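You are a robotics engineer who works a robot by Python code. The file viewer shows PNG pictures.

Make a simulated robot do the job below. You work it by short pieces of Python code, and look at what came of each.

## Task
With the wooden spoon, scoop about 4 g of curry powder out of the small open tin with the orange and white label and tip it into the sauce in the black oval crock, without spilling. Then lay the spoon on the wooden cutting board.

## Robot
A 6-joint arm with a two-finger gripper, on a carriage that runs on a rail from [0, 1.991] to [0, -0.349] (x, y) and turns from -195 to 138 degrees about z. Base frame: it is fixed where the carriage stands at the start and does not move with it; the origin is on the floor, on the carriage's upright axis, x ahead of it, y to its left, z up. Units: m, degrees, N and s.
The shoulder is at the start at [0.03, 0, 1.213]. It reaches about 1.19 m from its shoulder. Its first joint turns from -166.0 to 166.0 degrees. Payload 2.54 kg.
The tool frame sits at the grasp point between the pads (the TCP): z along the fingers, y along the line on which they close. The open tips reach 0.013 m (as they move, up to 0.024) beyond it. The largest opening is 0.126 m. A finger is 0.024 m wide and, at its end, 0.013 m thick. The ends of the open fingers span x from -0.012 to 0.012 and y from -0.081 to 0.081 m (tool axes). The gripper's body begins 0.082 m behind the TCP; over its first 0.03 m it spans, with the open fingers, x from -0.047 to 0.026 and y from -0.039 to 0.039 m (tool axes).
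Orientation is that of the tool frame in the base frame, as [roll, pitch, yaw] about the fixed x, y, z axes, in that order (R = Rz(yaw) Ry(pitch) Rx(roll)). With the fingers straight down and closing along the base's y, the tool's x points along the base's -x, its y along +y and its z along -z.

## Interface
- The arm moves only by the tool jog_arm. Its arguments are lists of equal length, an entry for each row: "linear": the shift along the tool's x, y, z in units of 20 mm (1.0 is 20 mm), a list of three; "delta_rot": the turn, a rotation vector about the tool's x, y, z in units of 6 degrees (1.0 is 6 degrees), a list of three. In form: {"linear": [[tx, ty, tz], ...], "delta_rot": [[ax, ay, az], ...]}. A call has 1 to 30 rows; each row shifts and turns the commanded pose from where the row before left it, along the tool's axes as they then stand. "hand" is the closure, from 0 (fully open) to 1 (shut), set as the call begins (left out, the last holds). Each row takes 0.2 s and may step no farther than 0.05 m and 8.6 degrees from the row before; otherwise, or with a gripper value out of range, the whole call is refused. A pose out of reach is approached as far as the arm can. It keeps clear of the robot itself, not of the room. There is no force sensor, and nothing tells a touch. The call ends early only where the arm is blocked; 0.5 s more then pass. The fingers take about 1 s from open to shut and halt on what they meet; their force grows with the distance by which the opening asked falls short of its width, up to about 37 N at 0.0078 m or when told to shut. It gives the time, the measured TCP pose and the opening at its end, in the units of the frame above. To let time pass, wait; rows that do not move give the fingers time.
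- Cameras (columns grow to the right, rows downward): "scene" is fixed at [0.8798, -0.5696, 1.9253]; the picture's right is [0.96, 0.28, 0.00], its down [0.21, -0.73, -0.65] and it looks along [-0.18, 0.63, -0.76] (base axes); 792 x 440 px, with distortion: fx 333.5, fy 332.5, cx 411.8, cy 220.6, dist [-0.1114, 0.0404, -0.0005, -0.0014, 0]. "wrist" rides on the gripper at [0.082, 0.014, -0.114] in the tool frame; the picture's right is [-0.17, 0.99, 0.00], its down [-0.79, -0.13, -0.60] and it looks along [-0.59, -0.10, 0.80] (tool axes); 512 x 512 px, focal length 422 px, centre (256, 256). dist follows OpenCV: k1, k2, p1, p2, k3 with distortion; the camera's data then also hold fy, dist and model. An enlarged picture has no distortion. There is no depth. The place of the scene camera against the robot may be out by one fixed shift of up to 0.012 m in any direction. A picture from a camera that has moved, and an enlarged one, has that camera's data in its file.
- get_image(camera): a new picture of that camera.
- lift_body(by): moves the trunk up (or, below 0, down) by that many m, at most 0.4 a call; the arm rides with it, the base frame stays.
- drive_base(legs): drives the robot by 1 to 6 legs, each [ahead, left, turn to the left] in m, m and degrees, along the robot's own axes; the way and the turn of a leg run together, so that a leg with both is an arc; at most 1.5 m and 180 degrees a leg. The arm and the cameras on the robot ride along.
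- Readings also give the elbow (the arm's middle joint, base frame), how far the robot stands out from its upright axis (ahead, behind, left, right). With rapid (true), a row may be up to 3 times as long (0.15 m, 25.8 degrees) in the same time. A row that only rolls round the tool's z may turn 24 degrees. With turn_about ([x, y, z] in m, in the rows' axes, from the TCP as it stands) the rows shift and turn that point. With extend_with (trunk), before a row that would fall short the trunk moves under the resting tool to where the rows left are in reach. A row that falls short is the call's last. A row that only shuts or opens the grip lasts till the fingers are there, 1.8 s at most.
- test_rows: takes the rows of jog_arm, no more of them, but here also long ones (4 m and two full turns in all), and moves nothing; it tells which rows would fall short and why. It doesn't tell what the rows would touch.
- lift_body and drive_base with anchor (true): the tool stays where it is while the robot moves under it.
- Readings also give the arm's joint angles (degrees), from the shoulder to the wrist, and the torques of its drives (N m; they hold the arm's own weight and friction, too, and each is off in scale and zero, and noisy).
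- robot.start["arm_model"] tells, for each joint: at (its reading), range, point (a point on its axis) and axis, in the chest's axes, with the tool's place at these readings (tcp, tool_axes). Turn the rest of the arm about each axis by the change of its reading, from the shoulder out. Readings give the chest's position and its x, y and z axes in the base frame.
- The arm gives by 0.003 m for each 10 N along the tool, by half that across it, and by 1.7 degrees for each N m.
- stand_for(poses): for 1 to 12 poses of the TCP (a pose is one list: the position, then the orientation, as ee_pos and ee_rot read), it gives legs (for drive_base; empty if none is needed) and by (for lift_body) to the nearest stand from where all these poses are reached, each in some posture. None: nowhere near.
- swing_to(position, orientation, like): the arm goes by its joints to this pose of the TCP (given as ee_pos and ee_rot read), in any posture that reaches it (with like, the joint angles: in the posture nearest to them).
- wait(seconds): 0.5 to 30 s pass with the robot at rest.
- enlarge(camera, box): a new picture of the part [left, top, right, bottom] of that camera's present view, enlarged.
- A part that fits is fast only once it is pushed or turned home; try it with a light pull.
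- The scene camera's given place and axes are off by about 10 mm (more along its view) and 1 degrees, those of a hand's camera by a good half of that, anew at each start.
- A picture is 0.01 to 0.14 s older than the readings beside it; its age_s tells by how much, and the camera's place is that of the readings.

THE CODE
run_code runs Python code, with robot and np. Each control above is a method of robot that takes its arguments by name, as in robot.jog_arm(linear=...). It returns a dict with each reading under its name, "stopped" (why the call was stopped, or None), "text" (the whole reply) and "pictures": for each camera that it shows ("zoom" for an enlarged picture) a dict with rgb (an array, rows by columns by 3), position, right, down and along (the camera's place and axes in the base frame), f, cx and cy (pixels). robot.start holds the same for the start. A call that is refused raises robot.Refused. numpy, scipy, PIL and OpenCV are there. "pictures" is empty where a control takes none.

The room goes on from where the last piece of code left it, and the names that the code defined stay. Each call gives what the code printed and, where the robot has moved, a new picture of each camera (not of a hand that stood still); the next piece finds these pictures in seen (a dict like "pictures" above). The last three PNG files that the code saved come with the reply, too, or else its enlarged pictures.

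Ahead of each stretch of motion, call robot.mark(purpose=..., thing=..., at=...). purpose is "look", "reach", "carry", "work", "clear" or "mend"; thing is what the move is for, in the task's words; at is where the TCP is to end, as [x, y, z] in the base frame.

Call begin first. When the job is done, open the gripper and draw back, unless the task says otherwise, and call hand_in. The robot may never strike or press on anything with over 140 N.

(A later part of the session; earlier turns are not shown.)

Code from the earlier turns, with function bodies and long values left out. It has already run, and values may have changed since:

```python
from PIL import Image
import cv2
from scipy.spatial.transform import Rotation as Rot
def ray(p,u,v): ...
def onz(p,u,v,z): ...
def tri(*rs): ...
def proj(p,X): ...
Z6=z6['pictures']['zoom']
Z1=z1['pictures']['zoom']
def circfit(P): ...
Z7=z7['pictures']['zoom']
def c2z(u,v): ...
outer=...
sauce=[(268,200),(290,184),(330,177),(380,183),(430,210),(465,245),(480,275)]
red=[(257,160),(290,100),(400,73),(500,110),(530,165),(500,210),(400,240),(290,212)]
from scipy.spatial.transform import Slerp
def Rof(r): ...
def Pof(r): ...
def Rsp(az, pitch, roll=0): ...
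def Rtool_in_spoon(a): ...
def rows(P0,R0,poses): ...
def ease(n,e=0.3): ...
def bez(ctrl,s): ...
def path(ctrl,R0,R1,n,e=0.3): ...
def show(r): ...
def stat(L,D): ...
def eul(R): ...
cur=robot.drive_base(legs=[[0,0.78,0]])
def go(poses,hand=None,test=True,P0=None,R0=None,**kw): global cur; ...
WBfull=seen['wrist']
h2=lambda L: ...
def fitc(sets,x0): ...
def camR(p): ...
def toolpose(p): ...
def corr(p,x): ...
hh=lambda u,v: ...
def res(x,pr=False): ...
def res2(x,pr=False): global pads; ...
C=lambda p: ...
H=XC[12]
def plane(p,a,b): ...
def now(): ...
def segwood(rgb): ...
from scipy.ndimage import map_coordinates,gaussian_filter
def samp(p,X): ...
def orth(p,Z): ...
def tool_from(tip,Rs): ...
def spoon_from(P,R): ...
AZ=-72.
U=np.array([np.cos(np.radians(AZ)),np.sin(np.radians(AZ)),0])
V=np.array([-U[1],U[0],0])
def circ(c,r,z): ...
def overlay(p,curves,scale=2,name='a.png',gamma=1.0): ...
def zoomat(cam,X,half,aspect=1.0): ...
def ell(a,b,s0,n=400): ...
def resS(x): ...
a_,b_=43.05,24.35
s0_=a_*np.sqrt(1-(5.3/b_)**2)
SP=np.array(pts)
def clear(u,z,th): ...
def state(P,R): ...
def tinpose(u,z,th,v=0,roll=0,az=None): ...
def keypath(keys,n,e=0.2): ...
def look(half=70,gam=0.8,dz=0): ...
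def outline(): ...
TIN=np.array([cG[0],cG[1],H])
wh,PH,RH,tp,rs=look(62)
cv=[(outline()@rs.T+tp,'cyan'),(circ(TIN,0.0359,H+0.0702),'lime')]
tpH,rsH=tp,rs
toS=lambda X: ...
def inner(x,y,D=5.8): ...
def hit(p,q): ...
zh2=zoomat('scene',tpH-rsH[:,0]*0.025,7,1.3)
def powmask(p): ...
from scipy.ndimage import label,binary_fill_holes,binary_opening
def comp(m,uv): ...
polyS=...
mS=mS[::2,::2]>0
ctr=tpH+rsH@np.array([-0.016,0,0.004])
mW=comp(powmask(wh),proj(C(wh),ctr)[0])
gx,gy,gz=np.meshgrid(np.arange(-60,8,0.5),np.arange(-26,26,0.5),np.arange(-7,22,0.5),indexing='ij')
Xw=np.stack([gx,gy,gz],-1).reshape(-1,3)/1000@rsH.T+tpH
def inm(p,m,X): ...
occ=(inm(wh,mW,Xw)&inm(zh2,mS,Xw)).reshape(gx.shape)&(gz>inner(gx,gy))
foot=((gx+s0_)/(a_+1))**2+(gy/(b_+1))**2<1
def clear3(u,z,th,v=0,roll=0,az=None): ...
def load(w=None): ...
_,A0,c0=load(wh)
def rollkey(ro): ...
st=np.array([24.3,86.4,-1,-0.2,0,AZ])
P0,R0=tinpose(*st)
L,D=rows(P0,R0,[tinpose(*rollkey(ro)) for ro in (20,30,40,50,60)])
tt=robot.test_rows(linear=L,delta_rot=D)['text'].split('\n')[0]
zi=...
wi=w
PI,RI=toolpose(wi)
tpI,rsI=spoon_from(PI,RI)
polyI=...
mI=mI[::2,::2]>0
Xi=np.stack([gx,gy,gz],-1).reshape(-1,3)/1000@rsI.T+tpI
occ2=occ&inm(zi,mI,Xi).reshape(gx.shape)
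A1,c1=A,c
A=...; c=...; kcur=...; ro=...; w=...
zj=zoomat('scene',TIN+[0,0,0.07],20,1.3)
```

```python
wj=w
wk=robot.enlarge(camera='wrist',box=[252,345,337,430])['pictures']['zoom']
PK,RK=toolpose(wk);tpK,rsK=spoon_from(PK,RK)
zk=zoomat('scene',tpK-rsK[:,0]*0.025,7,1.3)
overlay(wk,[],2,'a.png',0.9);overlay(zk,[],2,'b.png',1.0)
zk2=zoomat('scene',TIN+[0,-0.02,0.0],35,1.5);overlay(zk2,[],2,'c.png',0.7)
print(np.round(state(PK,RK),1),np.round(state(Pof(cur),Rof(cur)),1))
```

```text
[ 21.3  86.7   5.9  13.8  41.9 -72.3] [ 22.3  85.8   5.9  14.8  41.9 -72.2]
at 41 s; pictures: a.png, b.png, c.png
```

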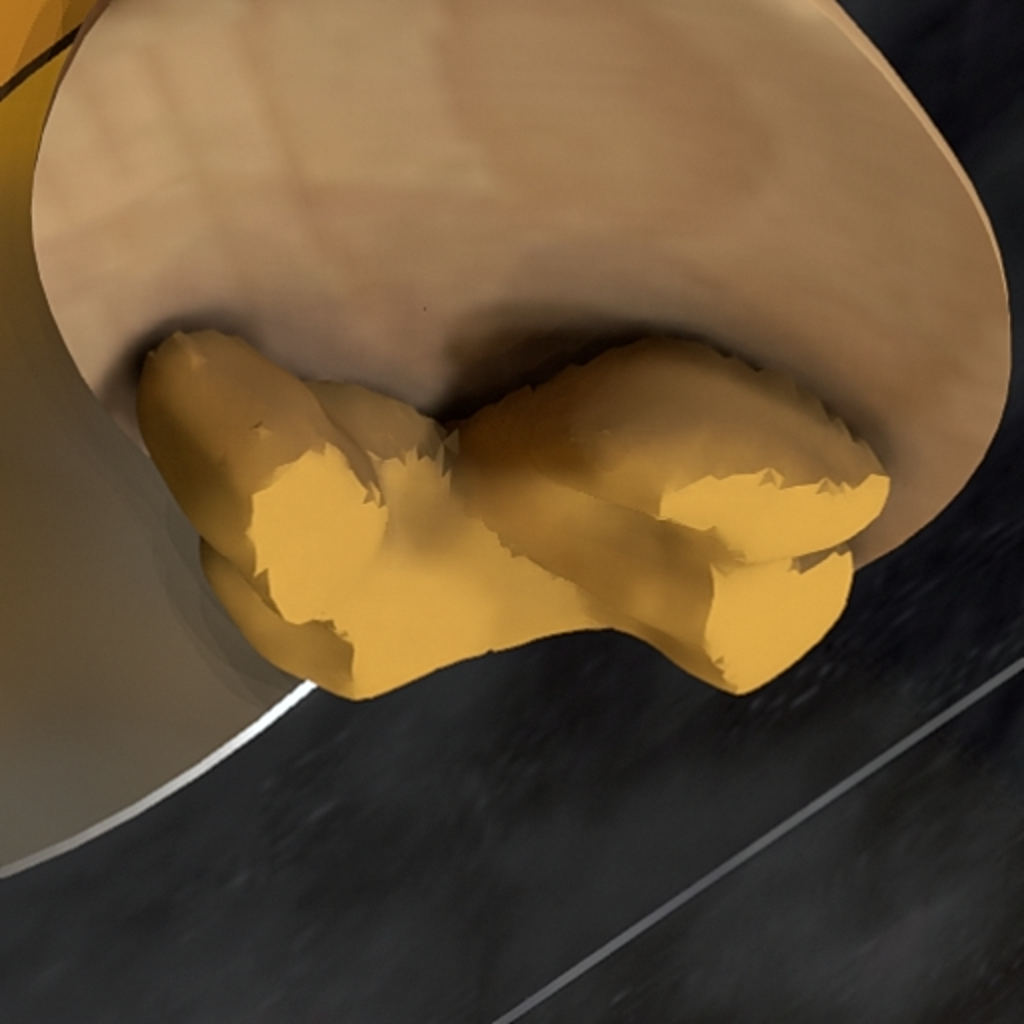

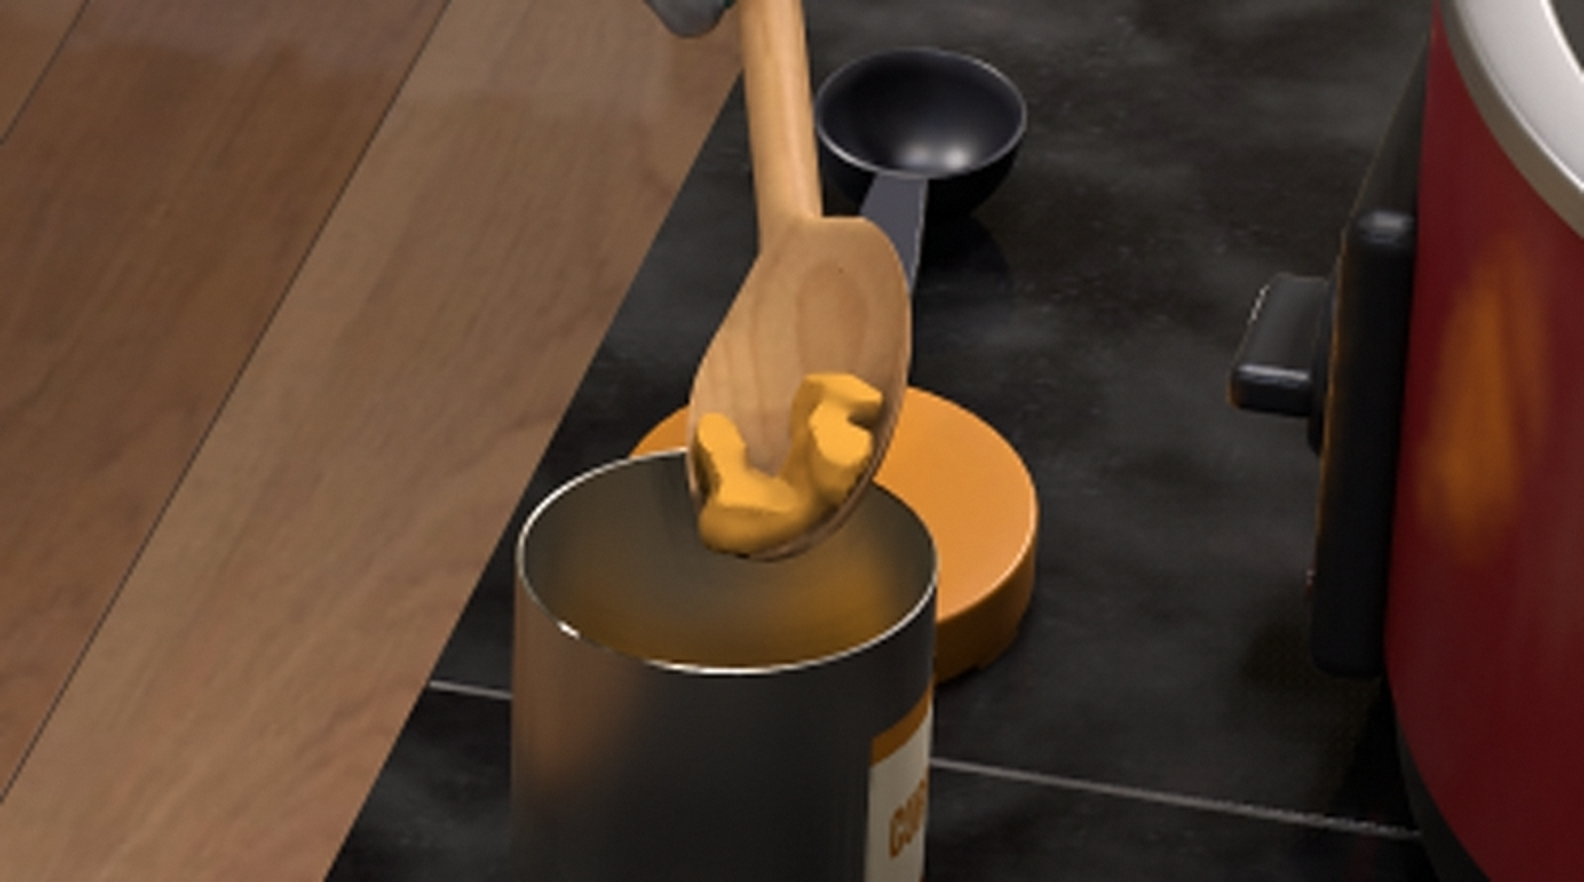

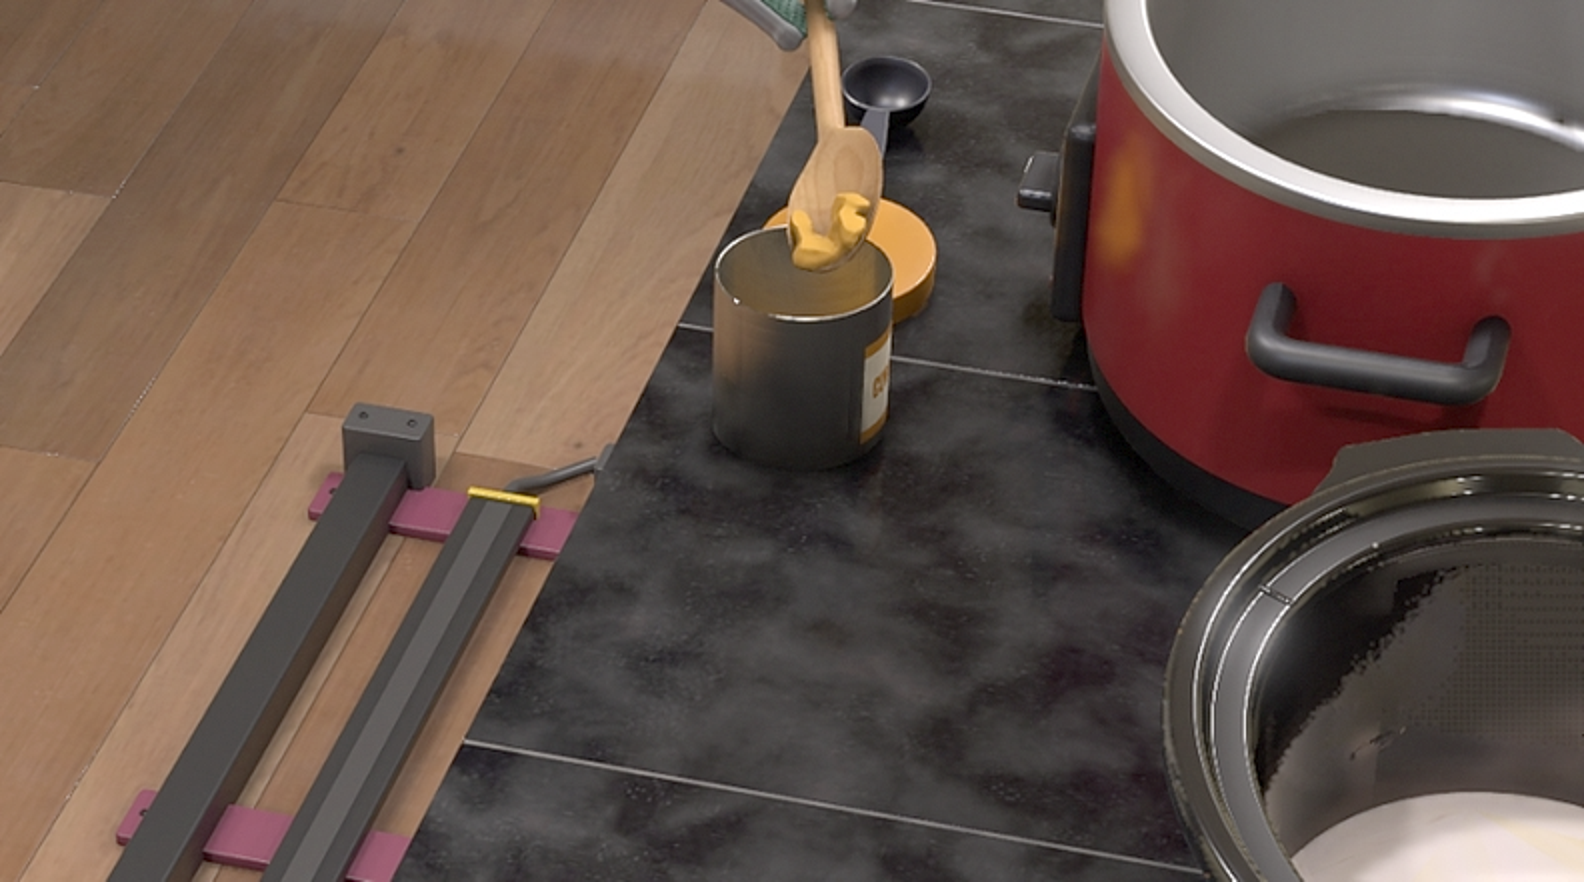

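```python
Kp=keypath([kcur,(16,81,22,7,22,AZ),(6,73,48,1,4,AZ),(-5,64,69,0,0,AZ)],13,0.25)
print([float(clear3(*k)) for k in Kp])
robot.mark(purpose='work',thing='curry powder in the tin',at=tinpose(*Kp[-1])[0].tolist())
go([tinpose(*k) for k in Kp],P0=tinpose(*kcur)[0],R0=tinpose(*kcur)[1]);kcur=Kp[-1]
wl,PL,RL,tp,rs=look(75)
cv=[(outline()@rs.T+tp,'cyan'),(circ(TIN,0.0359,H+0.0702),'lime'),(circ(TIN,0.0353,H+0.024),'red')]
overlay(wl,cv,2,'a.png',0.7)
zl=zoomat('scene',TIN+[0,0,0.05],24,1.3);overlay(zl,cv[:2],2,'b.png',0.7)
```

```text
[5.4, 7.2, 10.3, 13.7, 16.5, 18.9, 20.2, 20.2, 19.2, 17.6, 15.8, 14.8, 14.6]
rows 13 max step 0.018176965996365778 8.845038084815293
Traceback (most recent call last):
  File "code35", line 4, in <module>
    go([tinpose(*k) for k in Kp],P0=tinpose(*kcur)[0],R0=tinpose(*kcur)[1]);kcur=Kp[-1]
    ~~^^^^^^^^^^^^^^^^^^^^^^^^^^^^^^^^^^^^^^^^^^^^^^^^^^^^^^^^^^^^^^^^^^^^^
  File "code11", line 8, in go
    cur=robot.jog_arm(linear=L,delta_rot=D,**kw);show(cur);LOG.append(cur)
Refused: row 4 steps farther than a row can; nothing moved
at 41 s; pictures: scene, wrist
```

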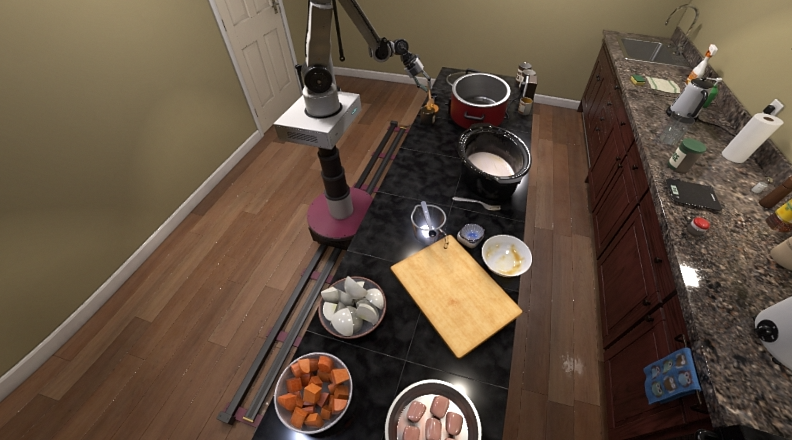

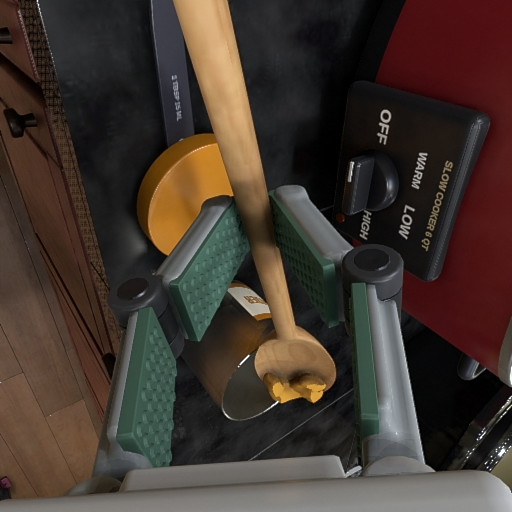

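```python
Kp=keypath([kcur,(16,75,22,7,22,AZ),(7,63,47,1,4,AZ),(-4,56,69,0,0,AZ)],16,0.25)
print([float(clear3(*k)) for k in Kp])
robot.mark(purpose='work',thing='curry powder in the tin',at=tinpose(*Kp[-1])[0].tolist())
go([tinpose(*k) for k in Kp],P0=tinpose(*kcur)[0],R0=tinpose(*kcur)[1]);kcur=Kp[-1]
wl,PL,RL,tp,rs=look(75)
cv=[(outline()@rs.T+tp,'cyan'),(circ(TIN,0.0359,H+0.0702),'lime'),(circ(TIN,0.0353,H+0.024),'red')]
overlay(wl,cv,2,'a.png',0.7)
zl=zoomat('scene',TIN+[0,0,0.05],24,1.3);overlay(zl,cv[:2],2,'b.png',0.7)
```

```text
[5.2, 5.5, 6.3, 7.5, 8.7, 10.0, 11.2, 12.3, 13.1, 13.3, 13.1, 12.7, 12.1, 11.5, 11.2, 11.2]
rows 16 max step 0.014653166163530447 6.99998188355387
{'t': 44.7, 'ee_pos': [0.5346, 0.9211, 1.2043], 'ee_rot': [-175.6, -55.4, 109.2], 'finger_gap': 0.0101, 'joint angles': [1.9, 24.4, 0.0, 133.1, 52.4, 111.7, 77.1], 'stopped': None}
err [ 0.0003  0.0007 -0.0009] [ 0.0433 -0.144  -0.1015]
state [ -3.9  54.8  68.9  -0.4   0.1 -72. ] [ -4.6  55.1  69.    0.8   0.4 -71.7]
at 45 s; pictures: scene, wrist, a.png, b.png
```

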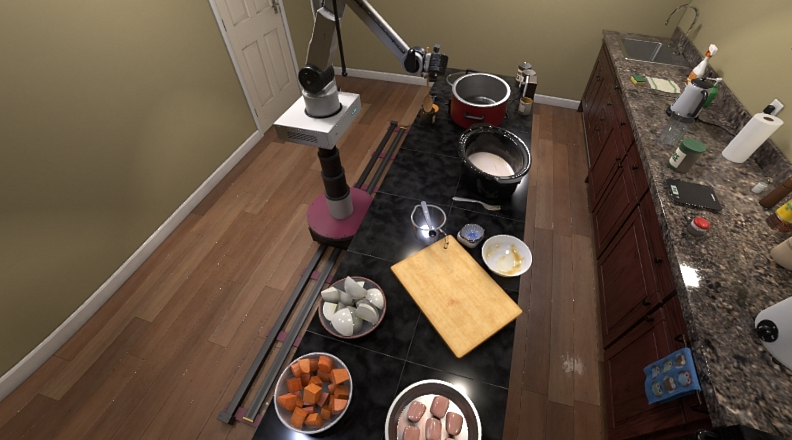

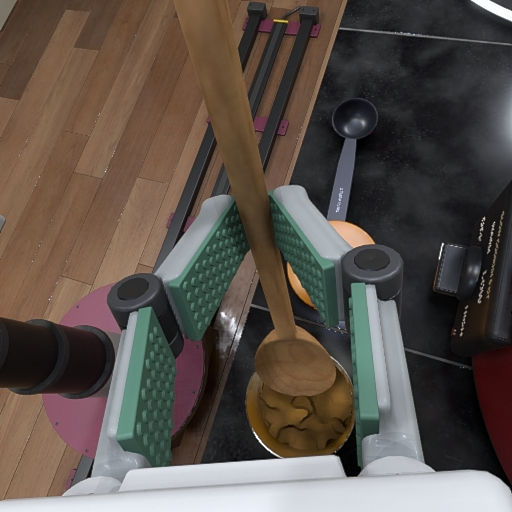

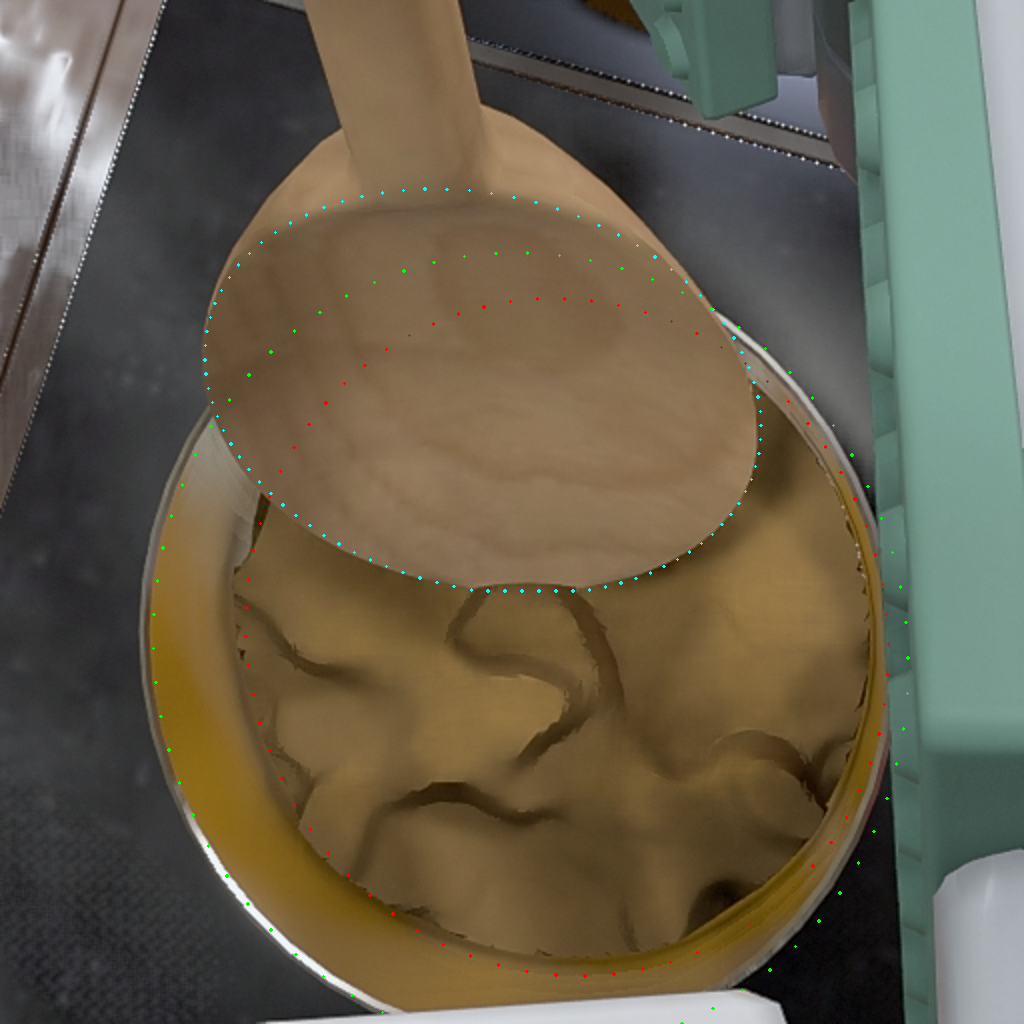

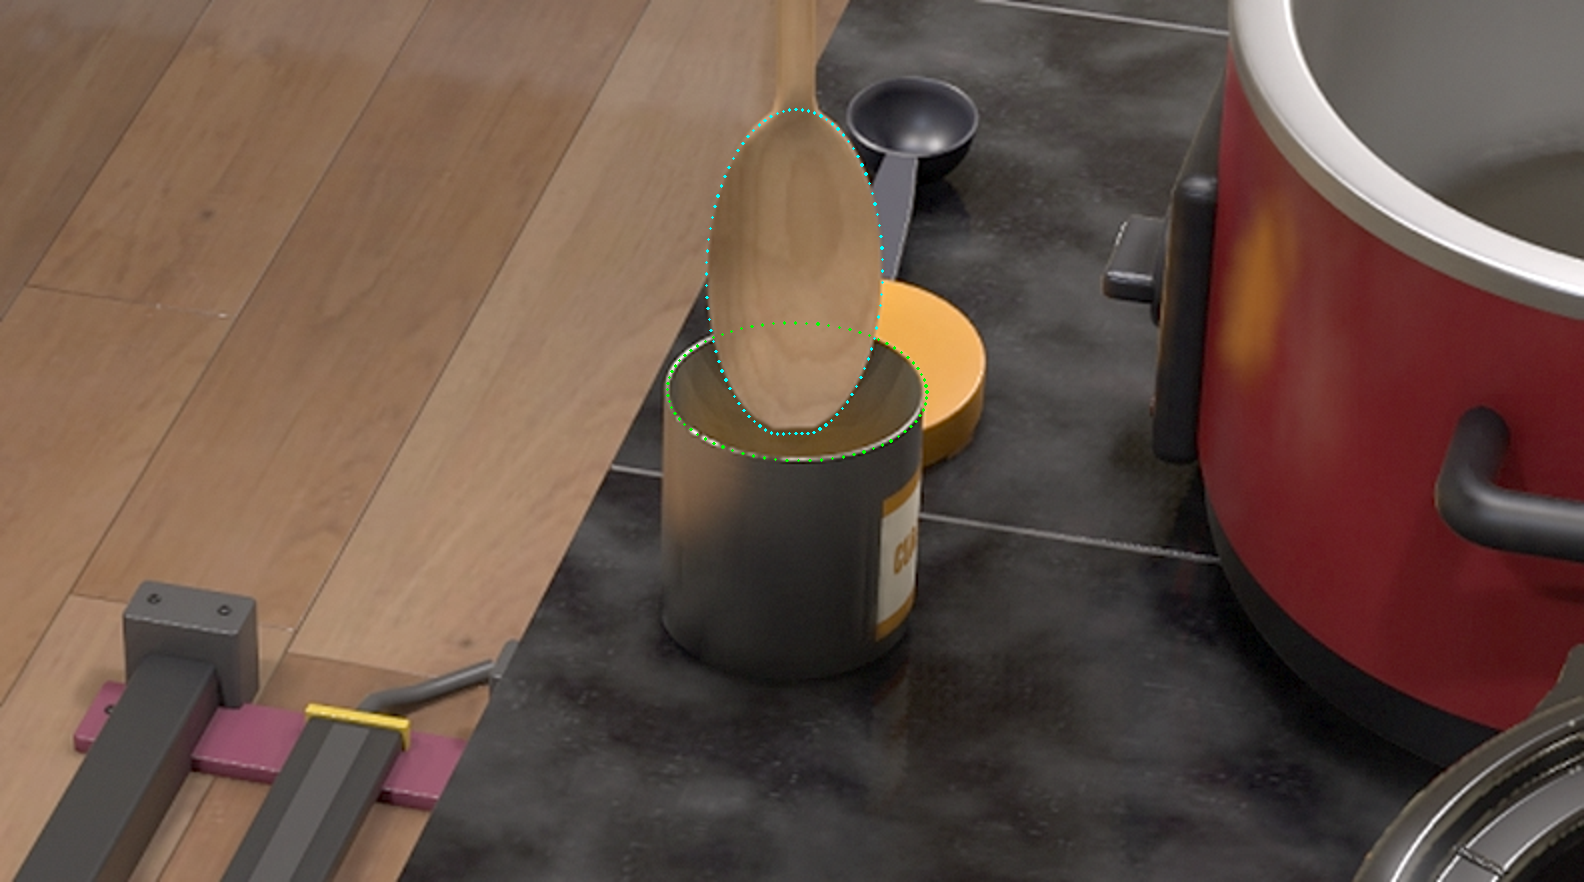

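```python
rimL=h2([(212,412),(165,505),(144,640),(165,770),(225,880),(320,972),(750,978),(840,875),(885,750),(875,530),(830,425),(770,352),(720,315)])
cL,rL,e=circfit(np.array([onz(C(wl),*q,H+0.0702) for q in rimL]));print('tin',cL,rL,e,(np.r_[cL,H]-TIN)@np.c_[U,V]*1000)
TIN=np.array([cL[0],cL[1],H]);st=state(PL,RL);print(st)
K1=keypath([st,(-4,40,71),(-1,23,71),(4,13,69),(12,9,65),(22,8.5,58.5),(30.5,10.5,51.5)],16)
print([float(clear3(*k)) for k in K1])
robot.mark(purpose='work',thing='curry powder in the tin',at=tinpose(25,86,-1)[0].tolist())
go([tinpose(*k) for k in K1],P0=PL,R0=RL);kcur=K1[-1]
wm,PM,RM,tp,rs=look(75)
overlay(wm,[(outline()@rs.T+tp,'cyan'),(circ(TIN,0.0359,H+0.0702),'lime')],2,'a.png',0.7)
```

```text
tin [0.5476 0.8714] 0.03594379548127149 0.000228200962052126 [-0.4625 -0.8314]
[ -3.4532  54.7844  68.9331   0.4575   0.1315 -71.9999]
[10.4, 9.4, 7.7, 6.0, 4.7, 4.2, 4.4, 4.9, 6.1, 6.7, 7.0, 6.8, 5.9, 4.9, 4.3, 4.1]
rows 16 max step 0.006617052706560277 3.36990836079483
{'t': 48.2, 'ee_pos': [0.5282, 0.9367, 1.1389], 'ee_rot': [-174.7, -38.0, 108.5], 'finger_gap': 0.0101, 'joint angles': [-4.3, 23.9, 0.0, 136.2, 36.0, 104.1, 78.1], 'stopped': None}
err [-0.0006  0.002   0.0013] [ 0.0307  0.1954 -0.143 ]
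state [ 28.5  12.5  51.6  -0.8  -0.3 -72.3] [ 28.1  11.6  51.6  -0.7  -0.3 -72.4]
at 49 s; pictures: scene, wrist, a.png
```

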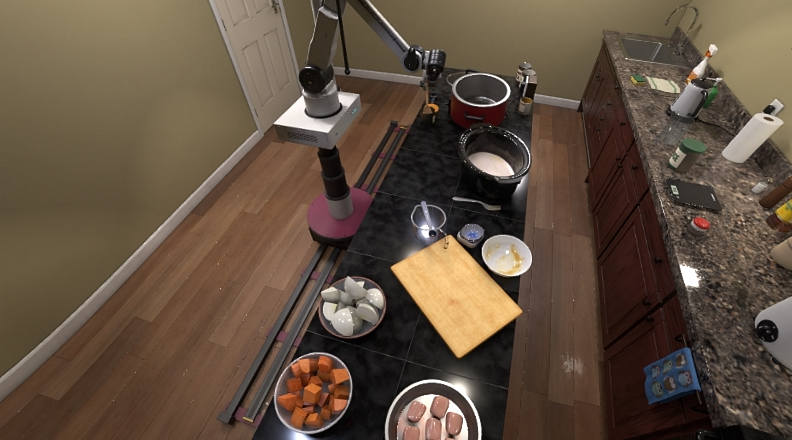

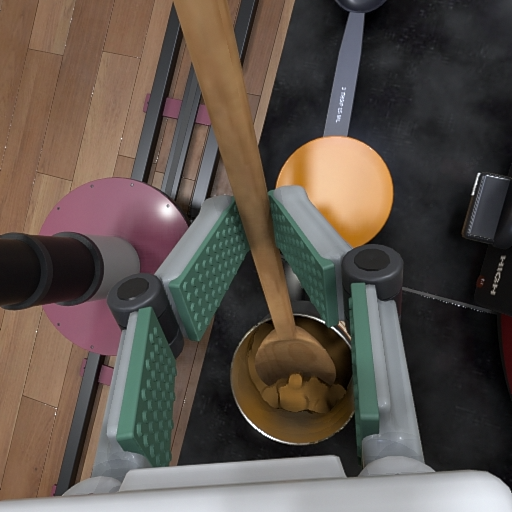

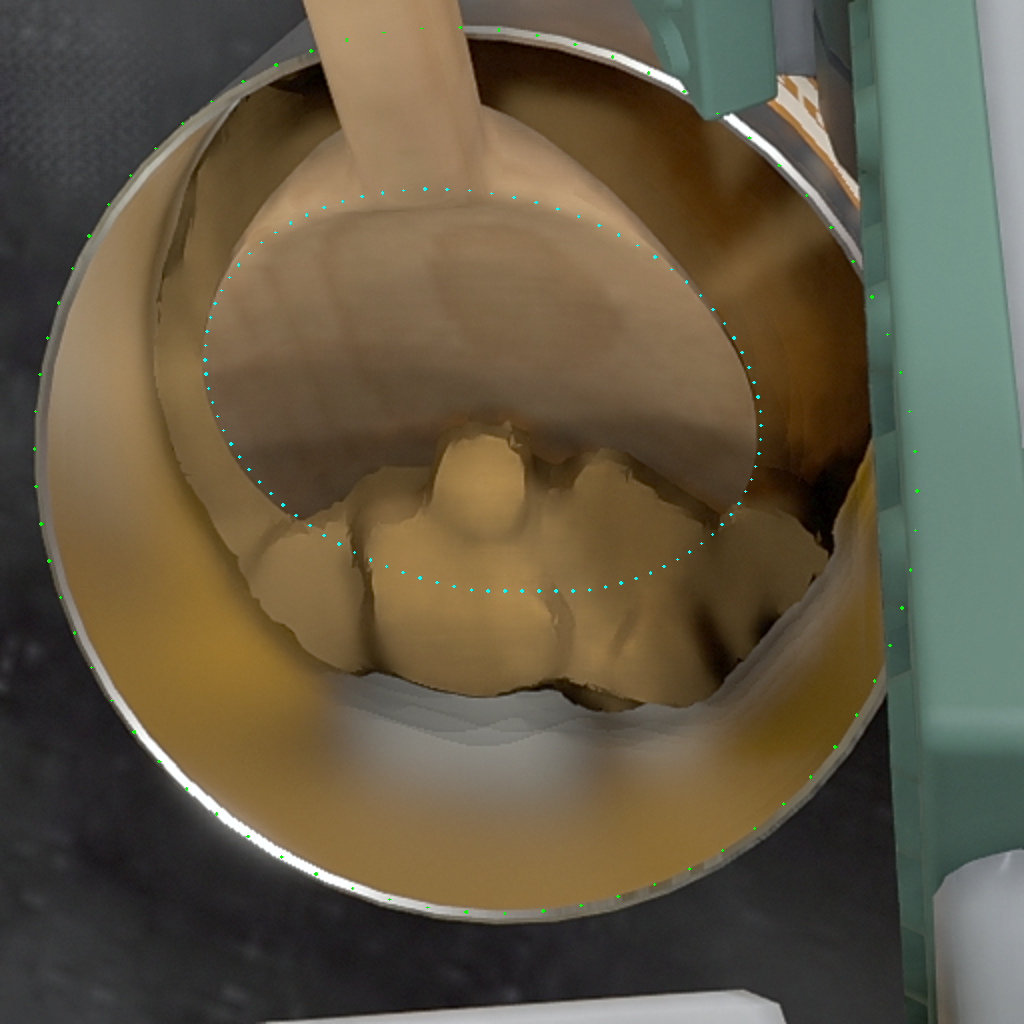

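```python
st=state(PM,RM)
Kp=keypath([st,(32,13,50,0),(32.6,24,44),(32.6,35,37.5),(31.6,46,30.5),(30,57,23),(28,68,14),(26,78,5.5),(25,86,-1)],24,0.22)
print([float(clear3(*k)) for k in Kp])
go([tinpose(*k) for k in Kp],P0=PM,R0=RM);kcur=Kp[-1]
wn,PN,RN,tpN,rsN=look(62)
zn=zoomat('scene',tpN-rsN[:,0]*0.025,7,1.3)
cv=[(outline()@rsN.T+tpN,'cyan')]
overlay(wn,cv,2,'a.png',0.9);overlay(zn,cv,2,'b.png',1.0);print(load(wn)[1:])
```

```text
[3.9, 4.3, 3.0, 2.6, 2.4, 2.3, 2.3, 2.3, 2.4, 2.8, 3.3, 3.9, 3.8, 3.7, 3.4, 3.0, 3.0, 3.1, 3.3, 3.7, 4.1, 4.4, 4.5, 4.5]
rows 24 max step 0.006905470072514542 3.1605998489225984
{'t': 54.6, 'ee_pos': [0.5054, 1.0157, 1.078], 'ee_rot': [-174.3, 14.5, 108.7], 'finger_gap': 0.0101, 'joint angles': [-33.4, 26.2, 0.0, 138.4, -12.7, 99.1, 104.1], 'stopped': None}
err [ 0.0032 -0.0009 -0.0002] [0.0887 0.0127 0.0685]
state [ 26.6  86.7  -1.1   1.7  -0.1 -72. ] [ 26.8  85.5  -0.9   3.    0.  -71.9]
(29697, array([261.6124, 281.3759]))
at 55 s; pictures: scene, wrist, a.png, b.png
```

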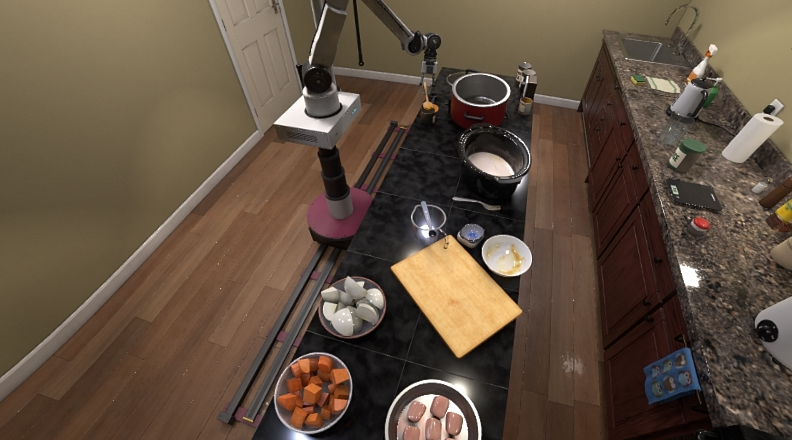

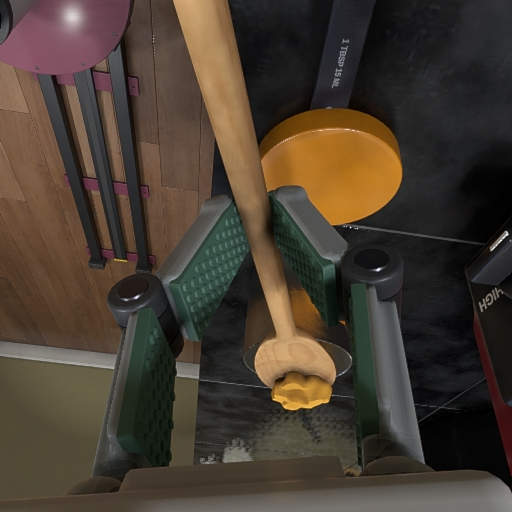

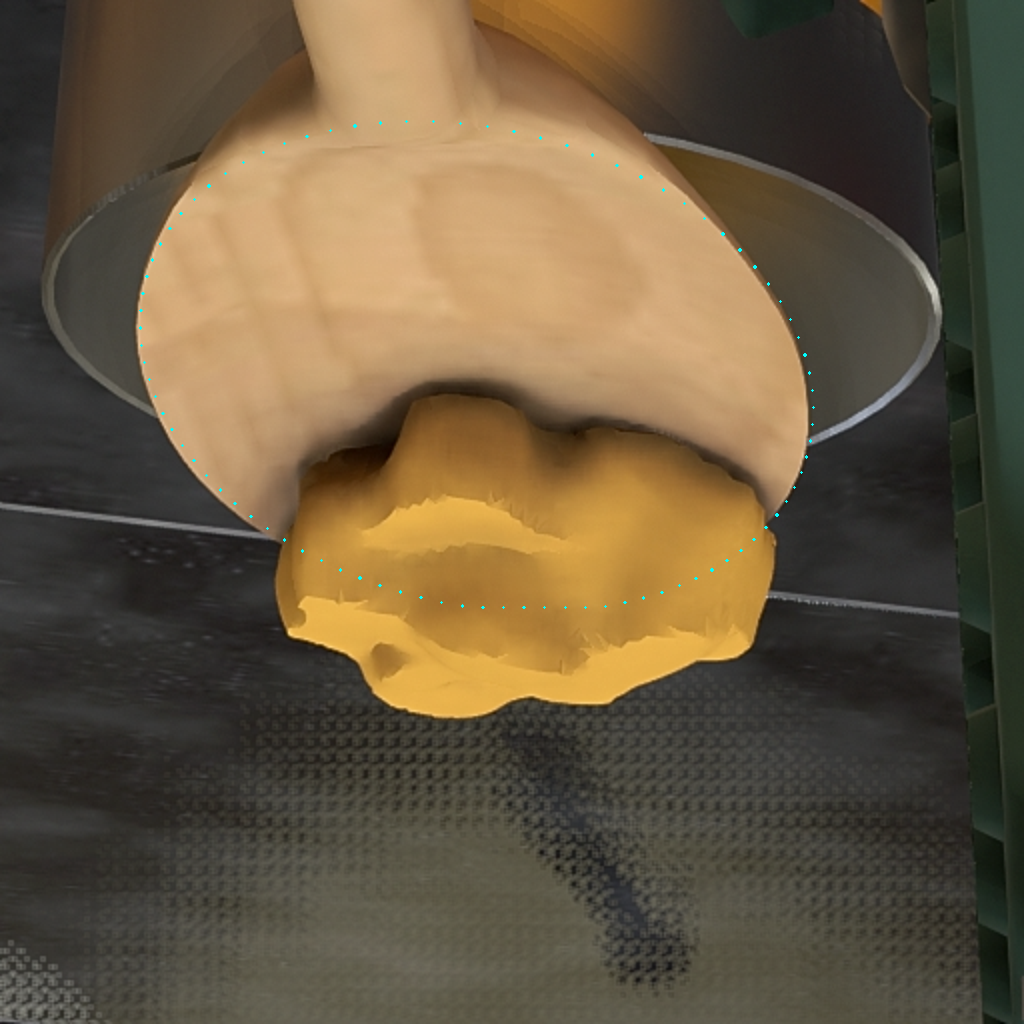

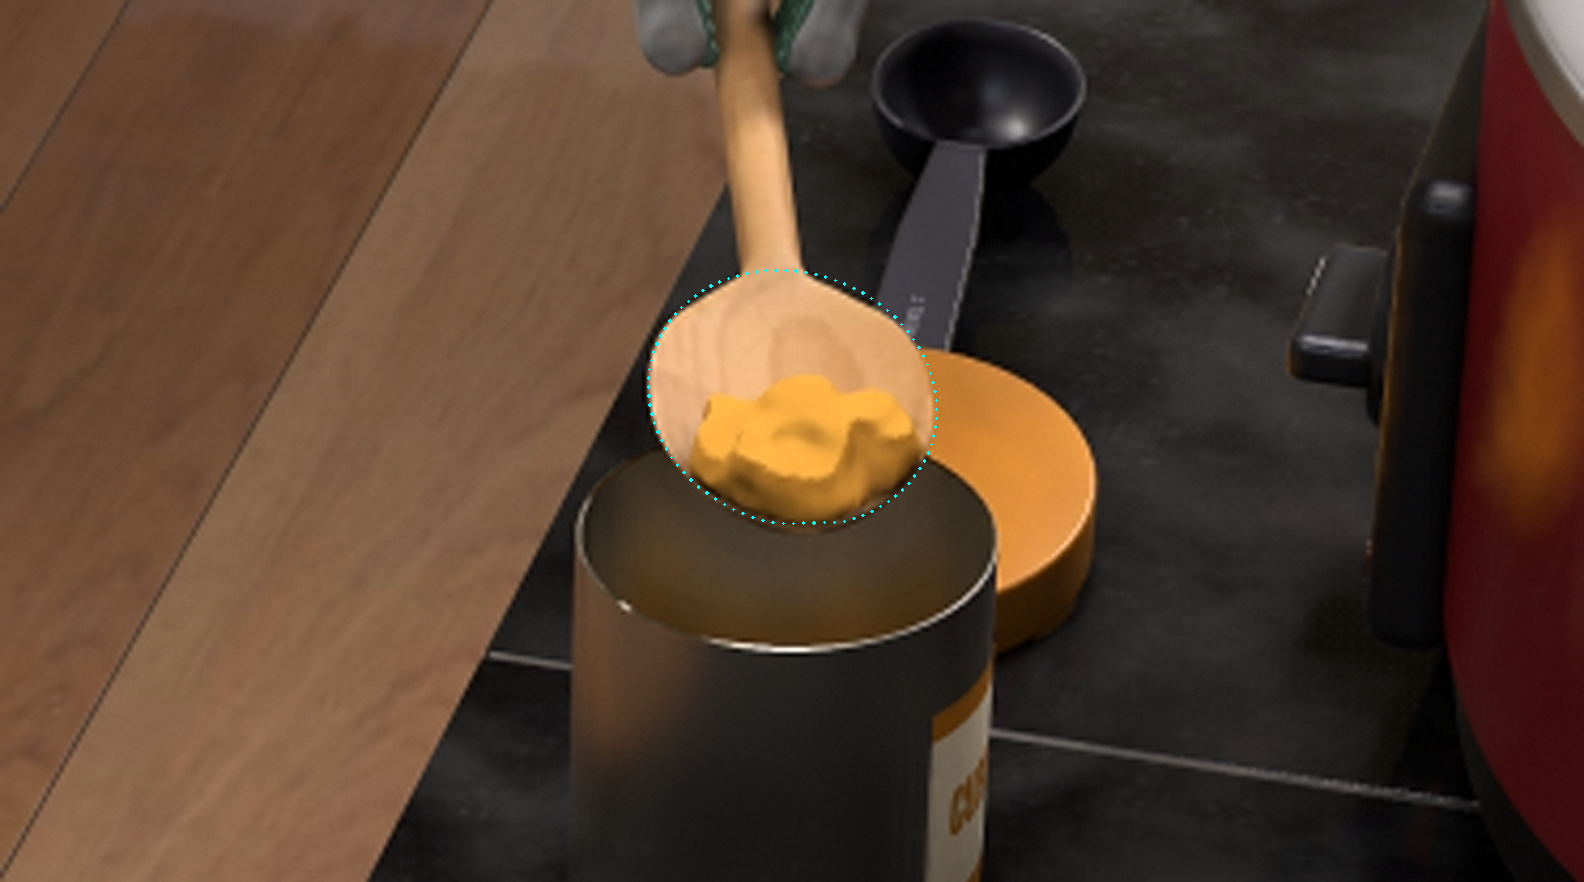

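```python
tpH0,rsH0=tpH,rsH
tpH,rsH=tpN,rsN
for nm,a,b in [('leftcorner',(300,603),(711,397)),('backlobe',(455,497),(808,376)),('right',(745,640),(905,415)),('front',(455,717),(790,476)),('fr',(610,703),(845,455))]:
    X,e=tri(ray(C(wn),*hh(*a)),ray(C(zn),*hh(*b)));print(nm,np.round(toS(X),1),e)
for q in [(303,472),(380,445),(415,402),(460,394),(515,405),(560,430),(640,430),(700,455),(752,490)]: print(q,np.round(hit(wn,hh(*q)),1))
polyN=[(690,462),(697,430),(710,396),(755,399),(775,382),(808,374),(832,381),(840,394),(875,388),(895,398),(912,425),(920,450),(910,478),(865,508),(815,520),(770,516),(725,497),(697,478)]
mN=np.zeros((882,1584),np.uint8);cv2.fillPoly(mN,[np.array(polyN,np.int32)],1);mN=mN[::2,::2]>0
ctr=tpH+rsH@np.array([-0.012,0,0.004]);mWn=comp(powmask(wn),proj(C(wn),ctr)[0])
Xw=np.stack([gx,gy,gz],-1).reshape(-1,3)/1000@rsH.T+tpH
occN=(inm(wn,mWn,Xw)&inm(zn,mN,Xw)).reshape(gx.shape)&(gz>inner(gx,gy))
print('hull',occN.sum()*0.125/1000, 'scene area ratio',mN.sum()/mS.sum())
for top in (9,10.5,12):
  print(top,[round((occN&foot&(gz<top)&(gx>back)).sum()*0.125/1000,1) for back in (-23,-26,-29)])
wn2=robot.enlarge(camera='wrist',box=[258,350,343,435])['pictures']['zoom'];overlay(wn2,[],2,'a.png',1.2)
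```

```text
leftcorner [-25.4 -15.3   9.2] [0.0002, 0.0002]
backlobe [-38.   0.   6.] [0.0022, 0.0022]
right [-18.1  17.5   9.3] [0.0005, 0.0005]
front [ 0.5 -5.   9. ] [0.0015, 0.0015]
fr [-4.8  6.3  9.5] [0.0003, 0.0003]
(303, 472) [-23.3 -16.1  -2.2]
(380, 445) [-24.4  -9.8  -3.9]
(415, 402) [-30.1  -6.4  -5. ]
(460, 394) [-30.7  -2.8  -5.3]
(515, 405) [-28.7   1.3  -5.2]
(560, 430) [-25.1   4.4  -4.7]
(640, 430) [-26.8  10.8  -3.9]
(700, 455) [-25.   15.3  -2.6]
(752, 490) [-22.1  19.   -1. ]
hull 15.293375 scene area ratio 0.763534156177441
9 [np.float64(7.8), np.float64(9.1), np.float64(10.2)]
10.5 [np.float64(8.6), np.float64(10.0), np.float64(11.2)]
12 [np.float64(9.1), np.float64(10.6), np.float64(11.8)]
at 55 s; pictures: a.png
```

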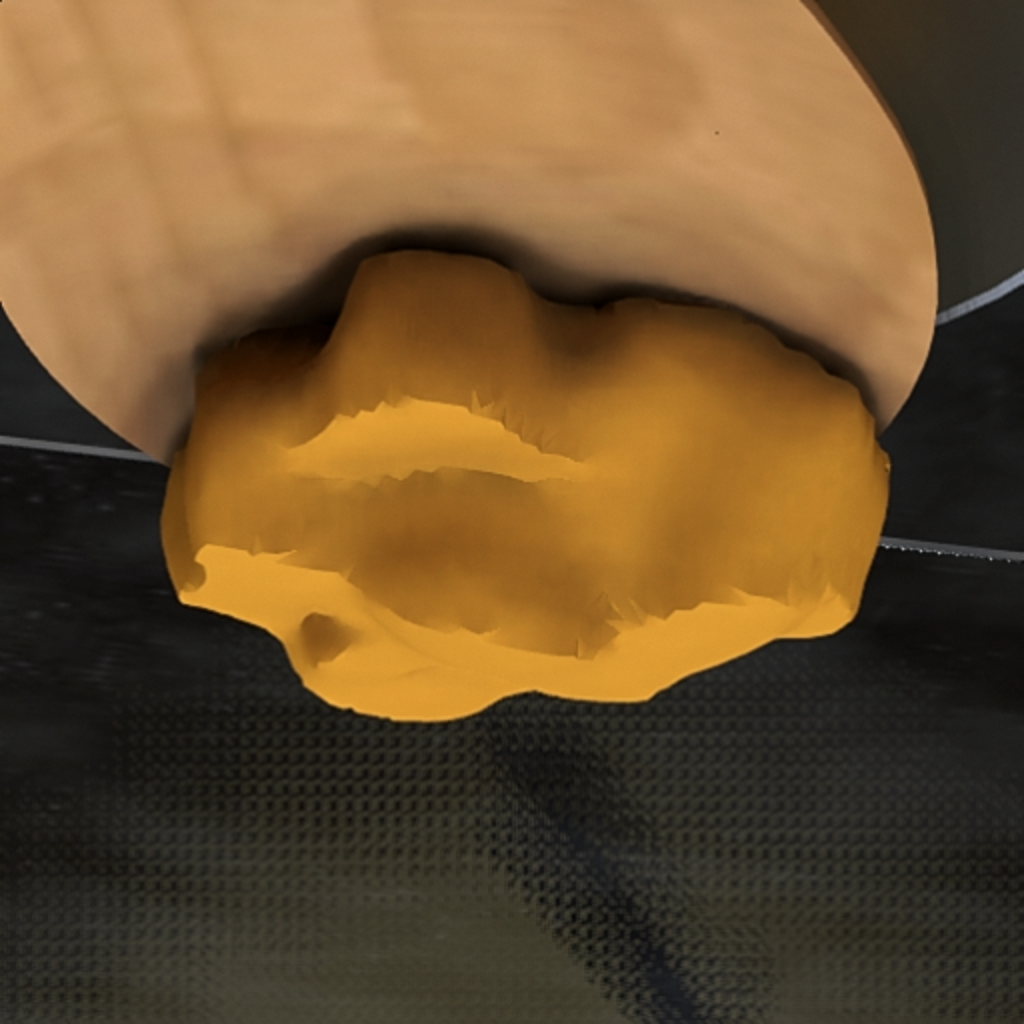

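```python
def efit(P):
    e=cv2.fitEllipse((P[:,:2]*1000).astype(np.float32));return np.round(e[0]),np.round(e[1]),round(e[2])
bp=[onz(C(Z7),*q,H) for q in [(245,290),(290,345),(350,385),(420,398),(470,380),(490,335)]]+[onz(C(WBfull),*hh(*q),H) for q in [(440,870),(500,825),(580,802),(650,812),(705,845),(730,885)]]
print(np.round(np.array(bp)[:,:2],3).tolist());print('base',efit(np.array(bp)))
for h in (0.12,0.14,0.16):
    print(h,efit(np.array([onz(C(Z7),*q,H+h) for q in outer])),efit(np.array([onz(C(Z7),*q,H+h) for q in inner_pts])) if 'inner_pts' in globals() else '', 'red',efit(np.array([onz(C(Z1),*q,H+h+0.02) for q in red])))
for h in (.02,.04): print([onz(C(Z7),*q,H+h)[:2].round(3).tolist() for q in sauce])
print([onz(C(Z6),*q,H+0.016)[:2].round(3).tolist() for q in [(288,185),(429,107),(605,295),(450,407)]])
zb=robot.enlarge(camera='scene',box=[445,320,475,362])['pictures']['zoom'];overlay(zb,[],2,'a.png',0.7)
```

```text
[[0.797, 0.508], [0.849, 0.445], [0.908, 0.409], [0.969, 0.41], [1.009, 0.445], [1.022, 0.509], [0.797, 0.493], [0.786, 0.568], [0.805, 0.628], [0.847, 0.655], [0.906, 0.659], [0.963, 0.64]]
base (array([906., 535.]), array([222., 275.]), 36)
0.12 (array([900., 562.]), array([293., 367.]), 23)  red (array([ 779., 1031.]), array([288., 375.]), 0)
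0.14 (array([899., 534.]), array([286., 358.]), 23)  red (array([782., 991.]), array([281., 366.]), 0)
0.16 (array([899., 507.]), array([278., 349.]), 23)  red (array([784., 950.]), array([274., 356.]), 0)
[[0.796, 0.621], [0.813, 0.652], [0.849, 0.674], [0.898, 0.678], [0.949, 0.649], [0.987, 0.605], [1.004, 0.566]]
[[0.798, 0.595], [0.814, 0.625], [0.85, 0.647], [0.897, 0.651], [0.948, 0.623], [0.984, 0.58], [1.001, 0.541]]
[[0.652, -0.018], [0.811, 0.171], [1.082, -0.062], [0.923, -0.248]]
at 55 s; pictures: a.png
```

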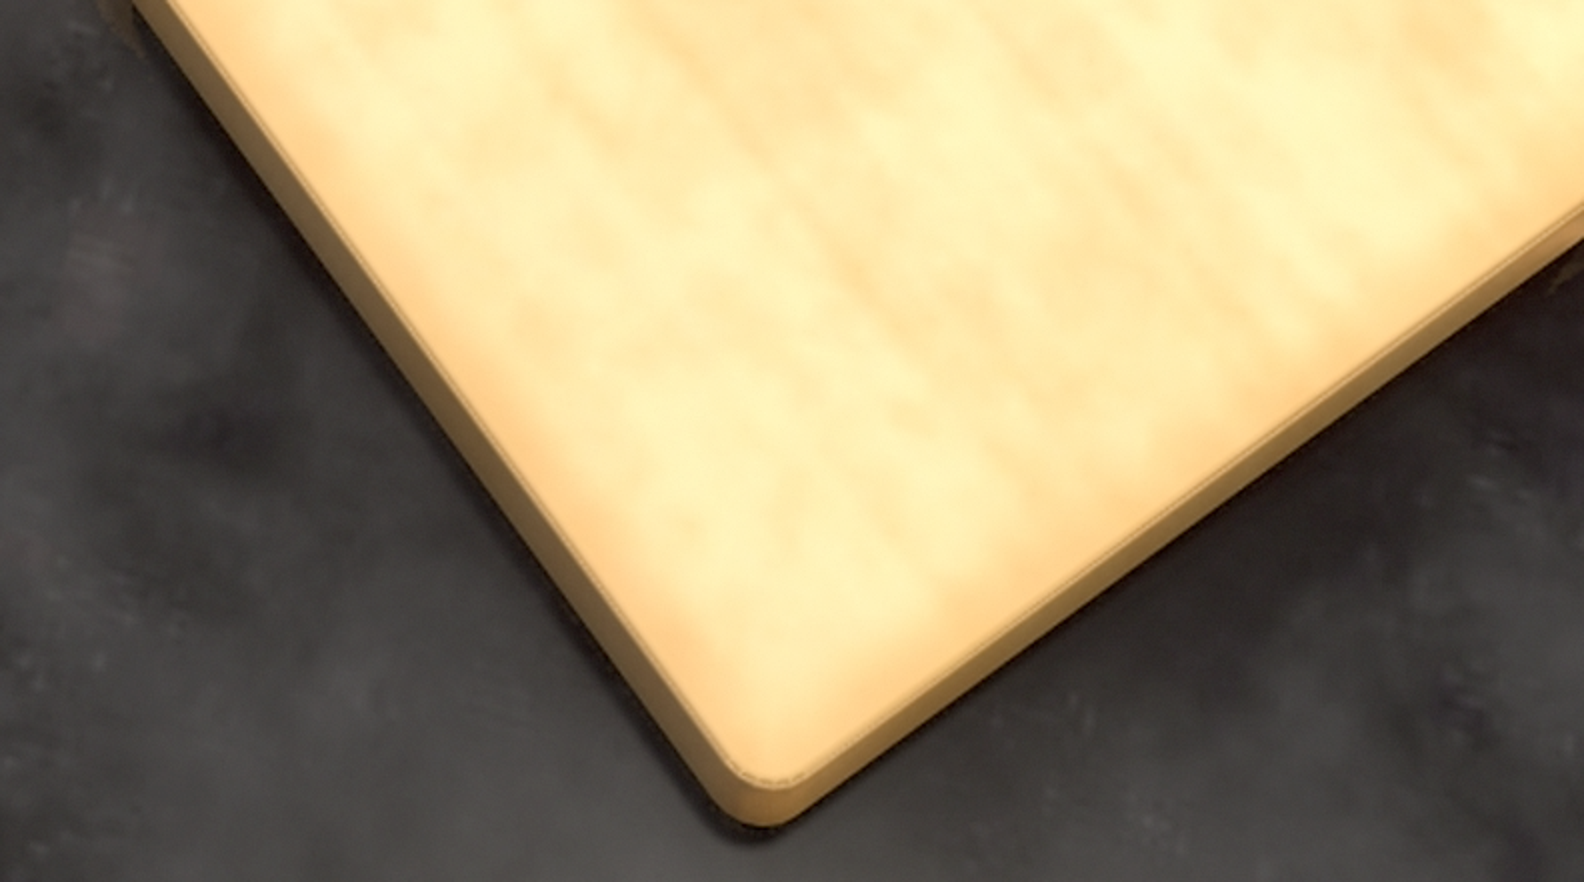

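```python
Xb=onz(C(zb),*hh(760,828),H)
print('board thickness',[(t_,np.round(proj(C(zb),Xb+[0,0,t_])[0]*2)) for t_ in (0.012,0.015,0.018,0.02)])
CK=np.array([0.90,0.535,H]);AZC=-60.
UC=np.array([np.cos(np.radians(AZC)),np.sin(np.radians(AZC)),0]);VC=np.array([-UC[1],UC[0],0])
def ckpose(u,z,th,v=0,roll=0,az=AZC): return tool_from(CK+UC*u/1000+VC*v/1000+np.array([0,0,z/1000]),Rsp(az,th,roll))
# gripper points (tool frame) for a clearance check
GP=np.array([[x,y,z] for x in (-.013,.013) for y,z in ((.02,.024),(-.02,.024),(.04,-.025),(-.04,-.025),(.045,-.08),(-.045,-.08))]+[[x,y,z] for x in (-.05,.04) for y in (-.05,.05) for z in (-.082,-.13,-.18,-.24)]+[[x,y,z] for x in (.06,.11) for y in (-.03,.05) for z in (-.095,-.15)])
def ckclear(P,R):
    tp,rs=spoon_from(P,R);Xs=np.r_[SP[::7]/1000,np.c_[-np.linspace(.17,.3,20),np.zeros(20),np.full(20,-.01)]]@rs.T+tp;X=np.r_[Xs,GP@R.T+P]
    t=np.linspace(0,2*np.pi,120);ax=np.array([np.cos(np.radians(113)),np.sin(np.radians(113)),0]);ay=np.array([-ax[1],ax[0],0])
    ring=np.concatenate([CK+np.outer(np.cos(t)*a,ax)+np.outer(np.sin(t)*b,ay)+[0,0,h] for a,b,h in ((.145,.115,.135),(.165,.13,.145),(.2,.145,.145),(.135,.105,.07))]+[np.array([.78,1.0,H])+np.c_[np.cos(t)*.15,np.sin(t)*.19,np.full(120,h)] for h in (.06,.11,.165)])
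    return round(float(np.linalg.norm(X[:,None]-ring[None],axis=2).min()),3)
P0,R0=now();tp0,rs0=spoon_from(P0,R0)
kc0=(0,190,-2,0,0,AZC);P1,R1=ckpose(*kc0);tp1,rs1=spoon_from(P1,R1)
sl=Slerp([0,0.3,1],Rot.from_matrix([rs0,Rsp(-69,-4),rs1]))
carry=[tool_from(bez([tp0,tp0+[0,0,0.14],[0.70,0.68,H+0.235],tp1],s_),sl(min(s_,1)).as_matrix()) for s_ in ease(22,0.35)]
print([ckclear(*p) for p in carry])
tps=np.array([tp0,tp0]+[spoon_from(*p)[0] for p in carry]+[tp1]);print('max acc',np.linalg.norm(np.diff(tps,2,axis=0),axis=1).max()/0.04)
Kt=keypath([kc0,(8,145,14,2,16,AZC),(12,103,29,6,40,AZC),(12,85,38,10,75,AZC)],15,0.25)
tip_=[ckpose(*k) for k in Kt];print([ckclear(*p) for p in tip_])
L,D=rows(P0,R0,carry[1::2]+tip_);tt=robot.test_rows(linear=L,delta_rot=D)['text'].split('\n')[0];print(tt)
if 'every row' in tt and min(ckclear(*p) for p in carry)>0.02:
    robot.mark(purpose='carry',thing='spoonful of curry powder to the black oval crock',at=P1.tolist())
    go(carry,P0=P0,R0=R0)
    wo,A,c=load();print(A,c);overlay(wo,[],1,'a.png',0.9)
    zo=zoomat('scene',CK+[0,0,0.12],50,1.3);overlay(zo,[],2,'b.png',0.8)
```

```text
board thickness [(0.012, array([769., 798.])), (0.015, array([771., 790.])), (0.018, array([773., 783.])), (0.02, array([775., 778.]))]
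[0.065, 0.067, 0.07, 0.076, 0.08, 0.079, 0.072, 0.067, 0.064, 0.057, 0.048, 0.04, 0.035, 0.034, 0.025, 0.019, 0.015, 0.012, 0.013, 0.017, 0.019, 0.019]
max acc 0.23437180063718652
[0.02, 0.021, 0.025, 0.03, 0.031, 0.032, 0.033, 0.032, 0.031, 0.031, 0.033, 0.035, 0.034, 0.026, 0.025]
every row is in reach
at 55 s; pictures: scene, wrist
```

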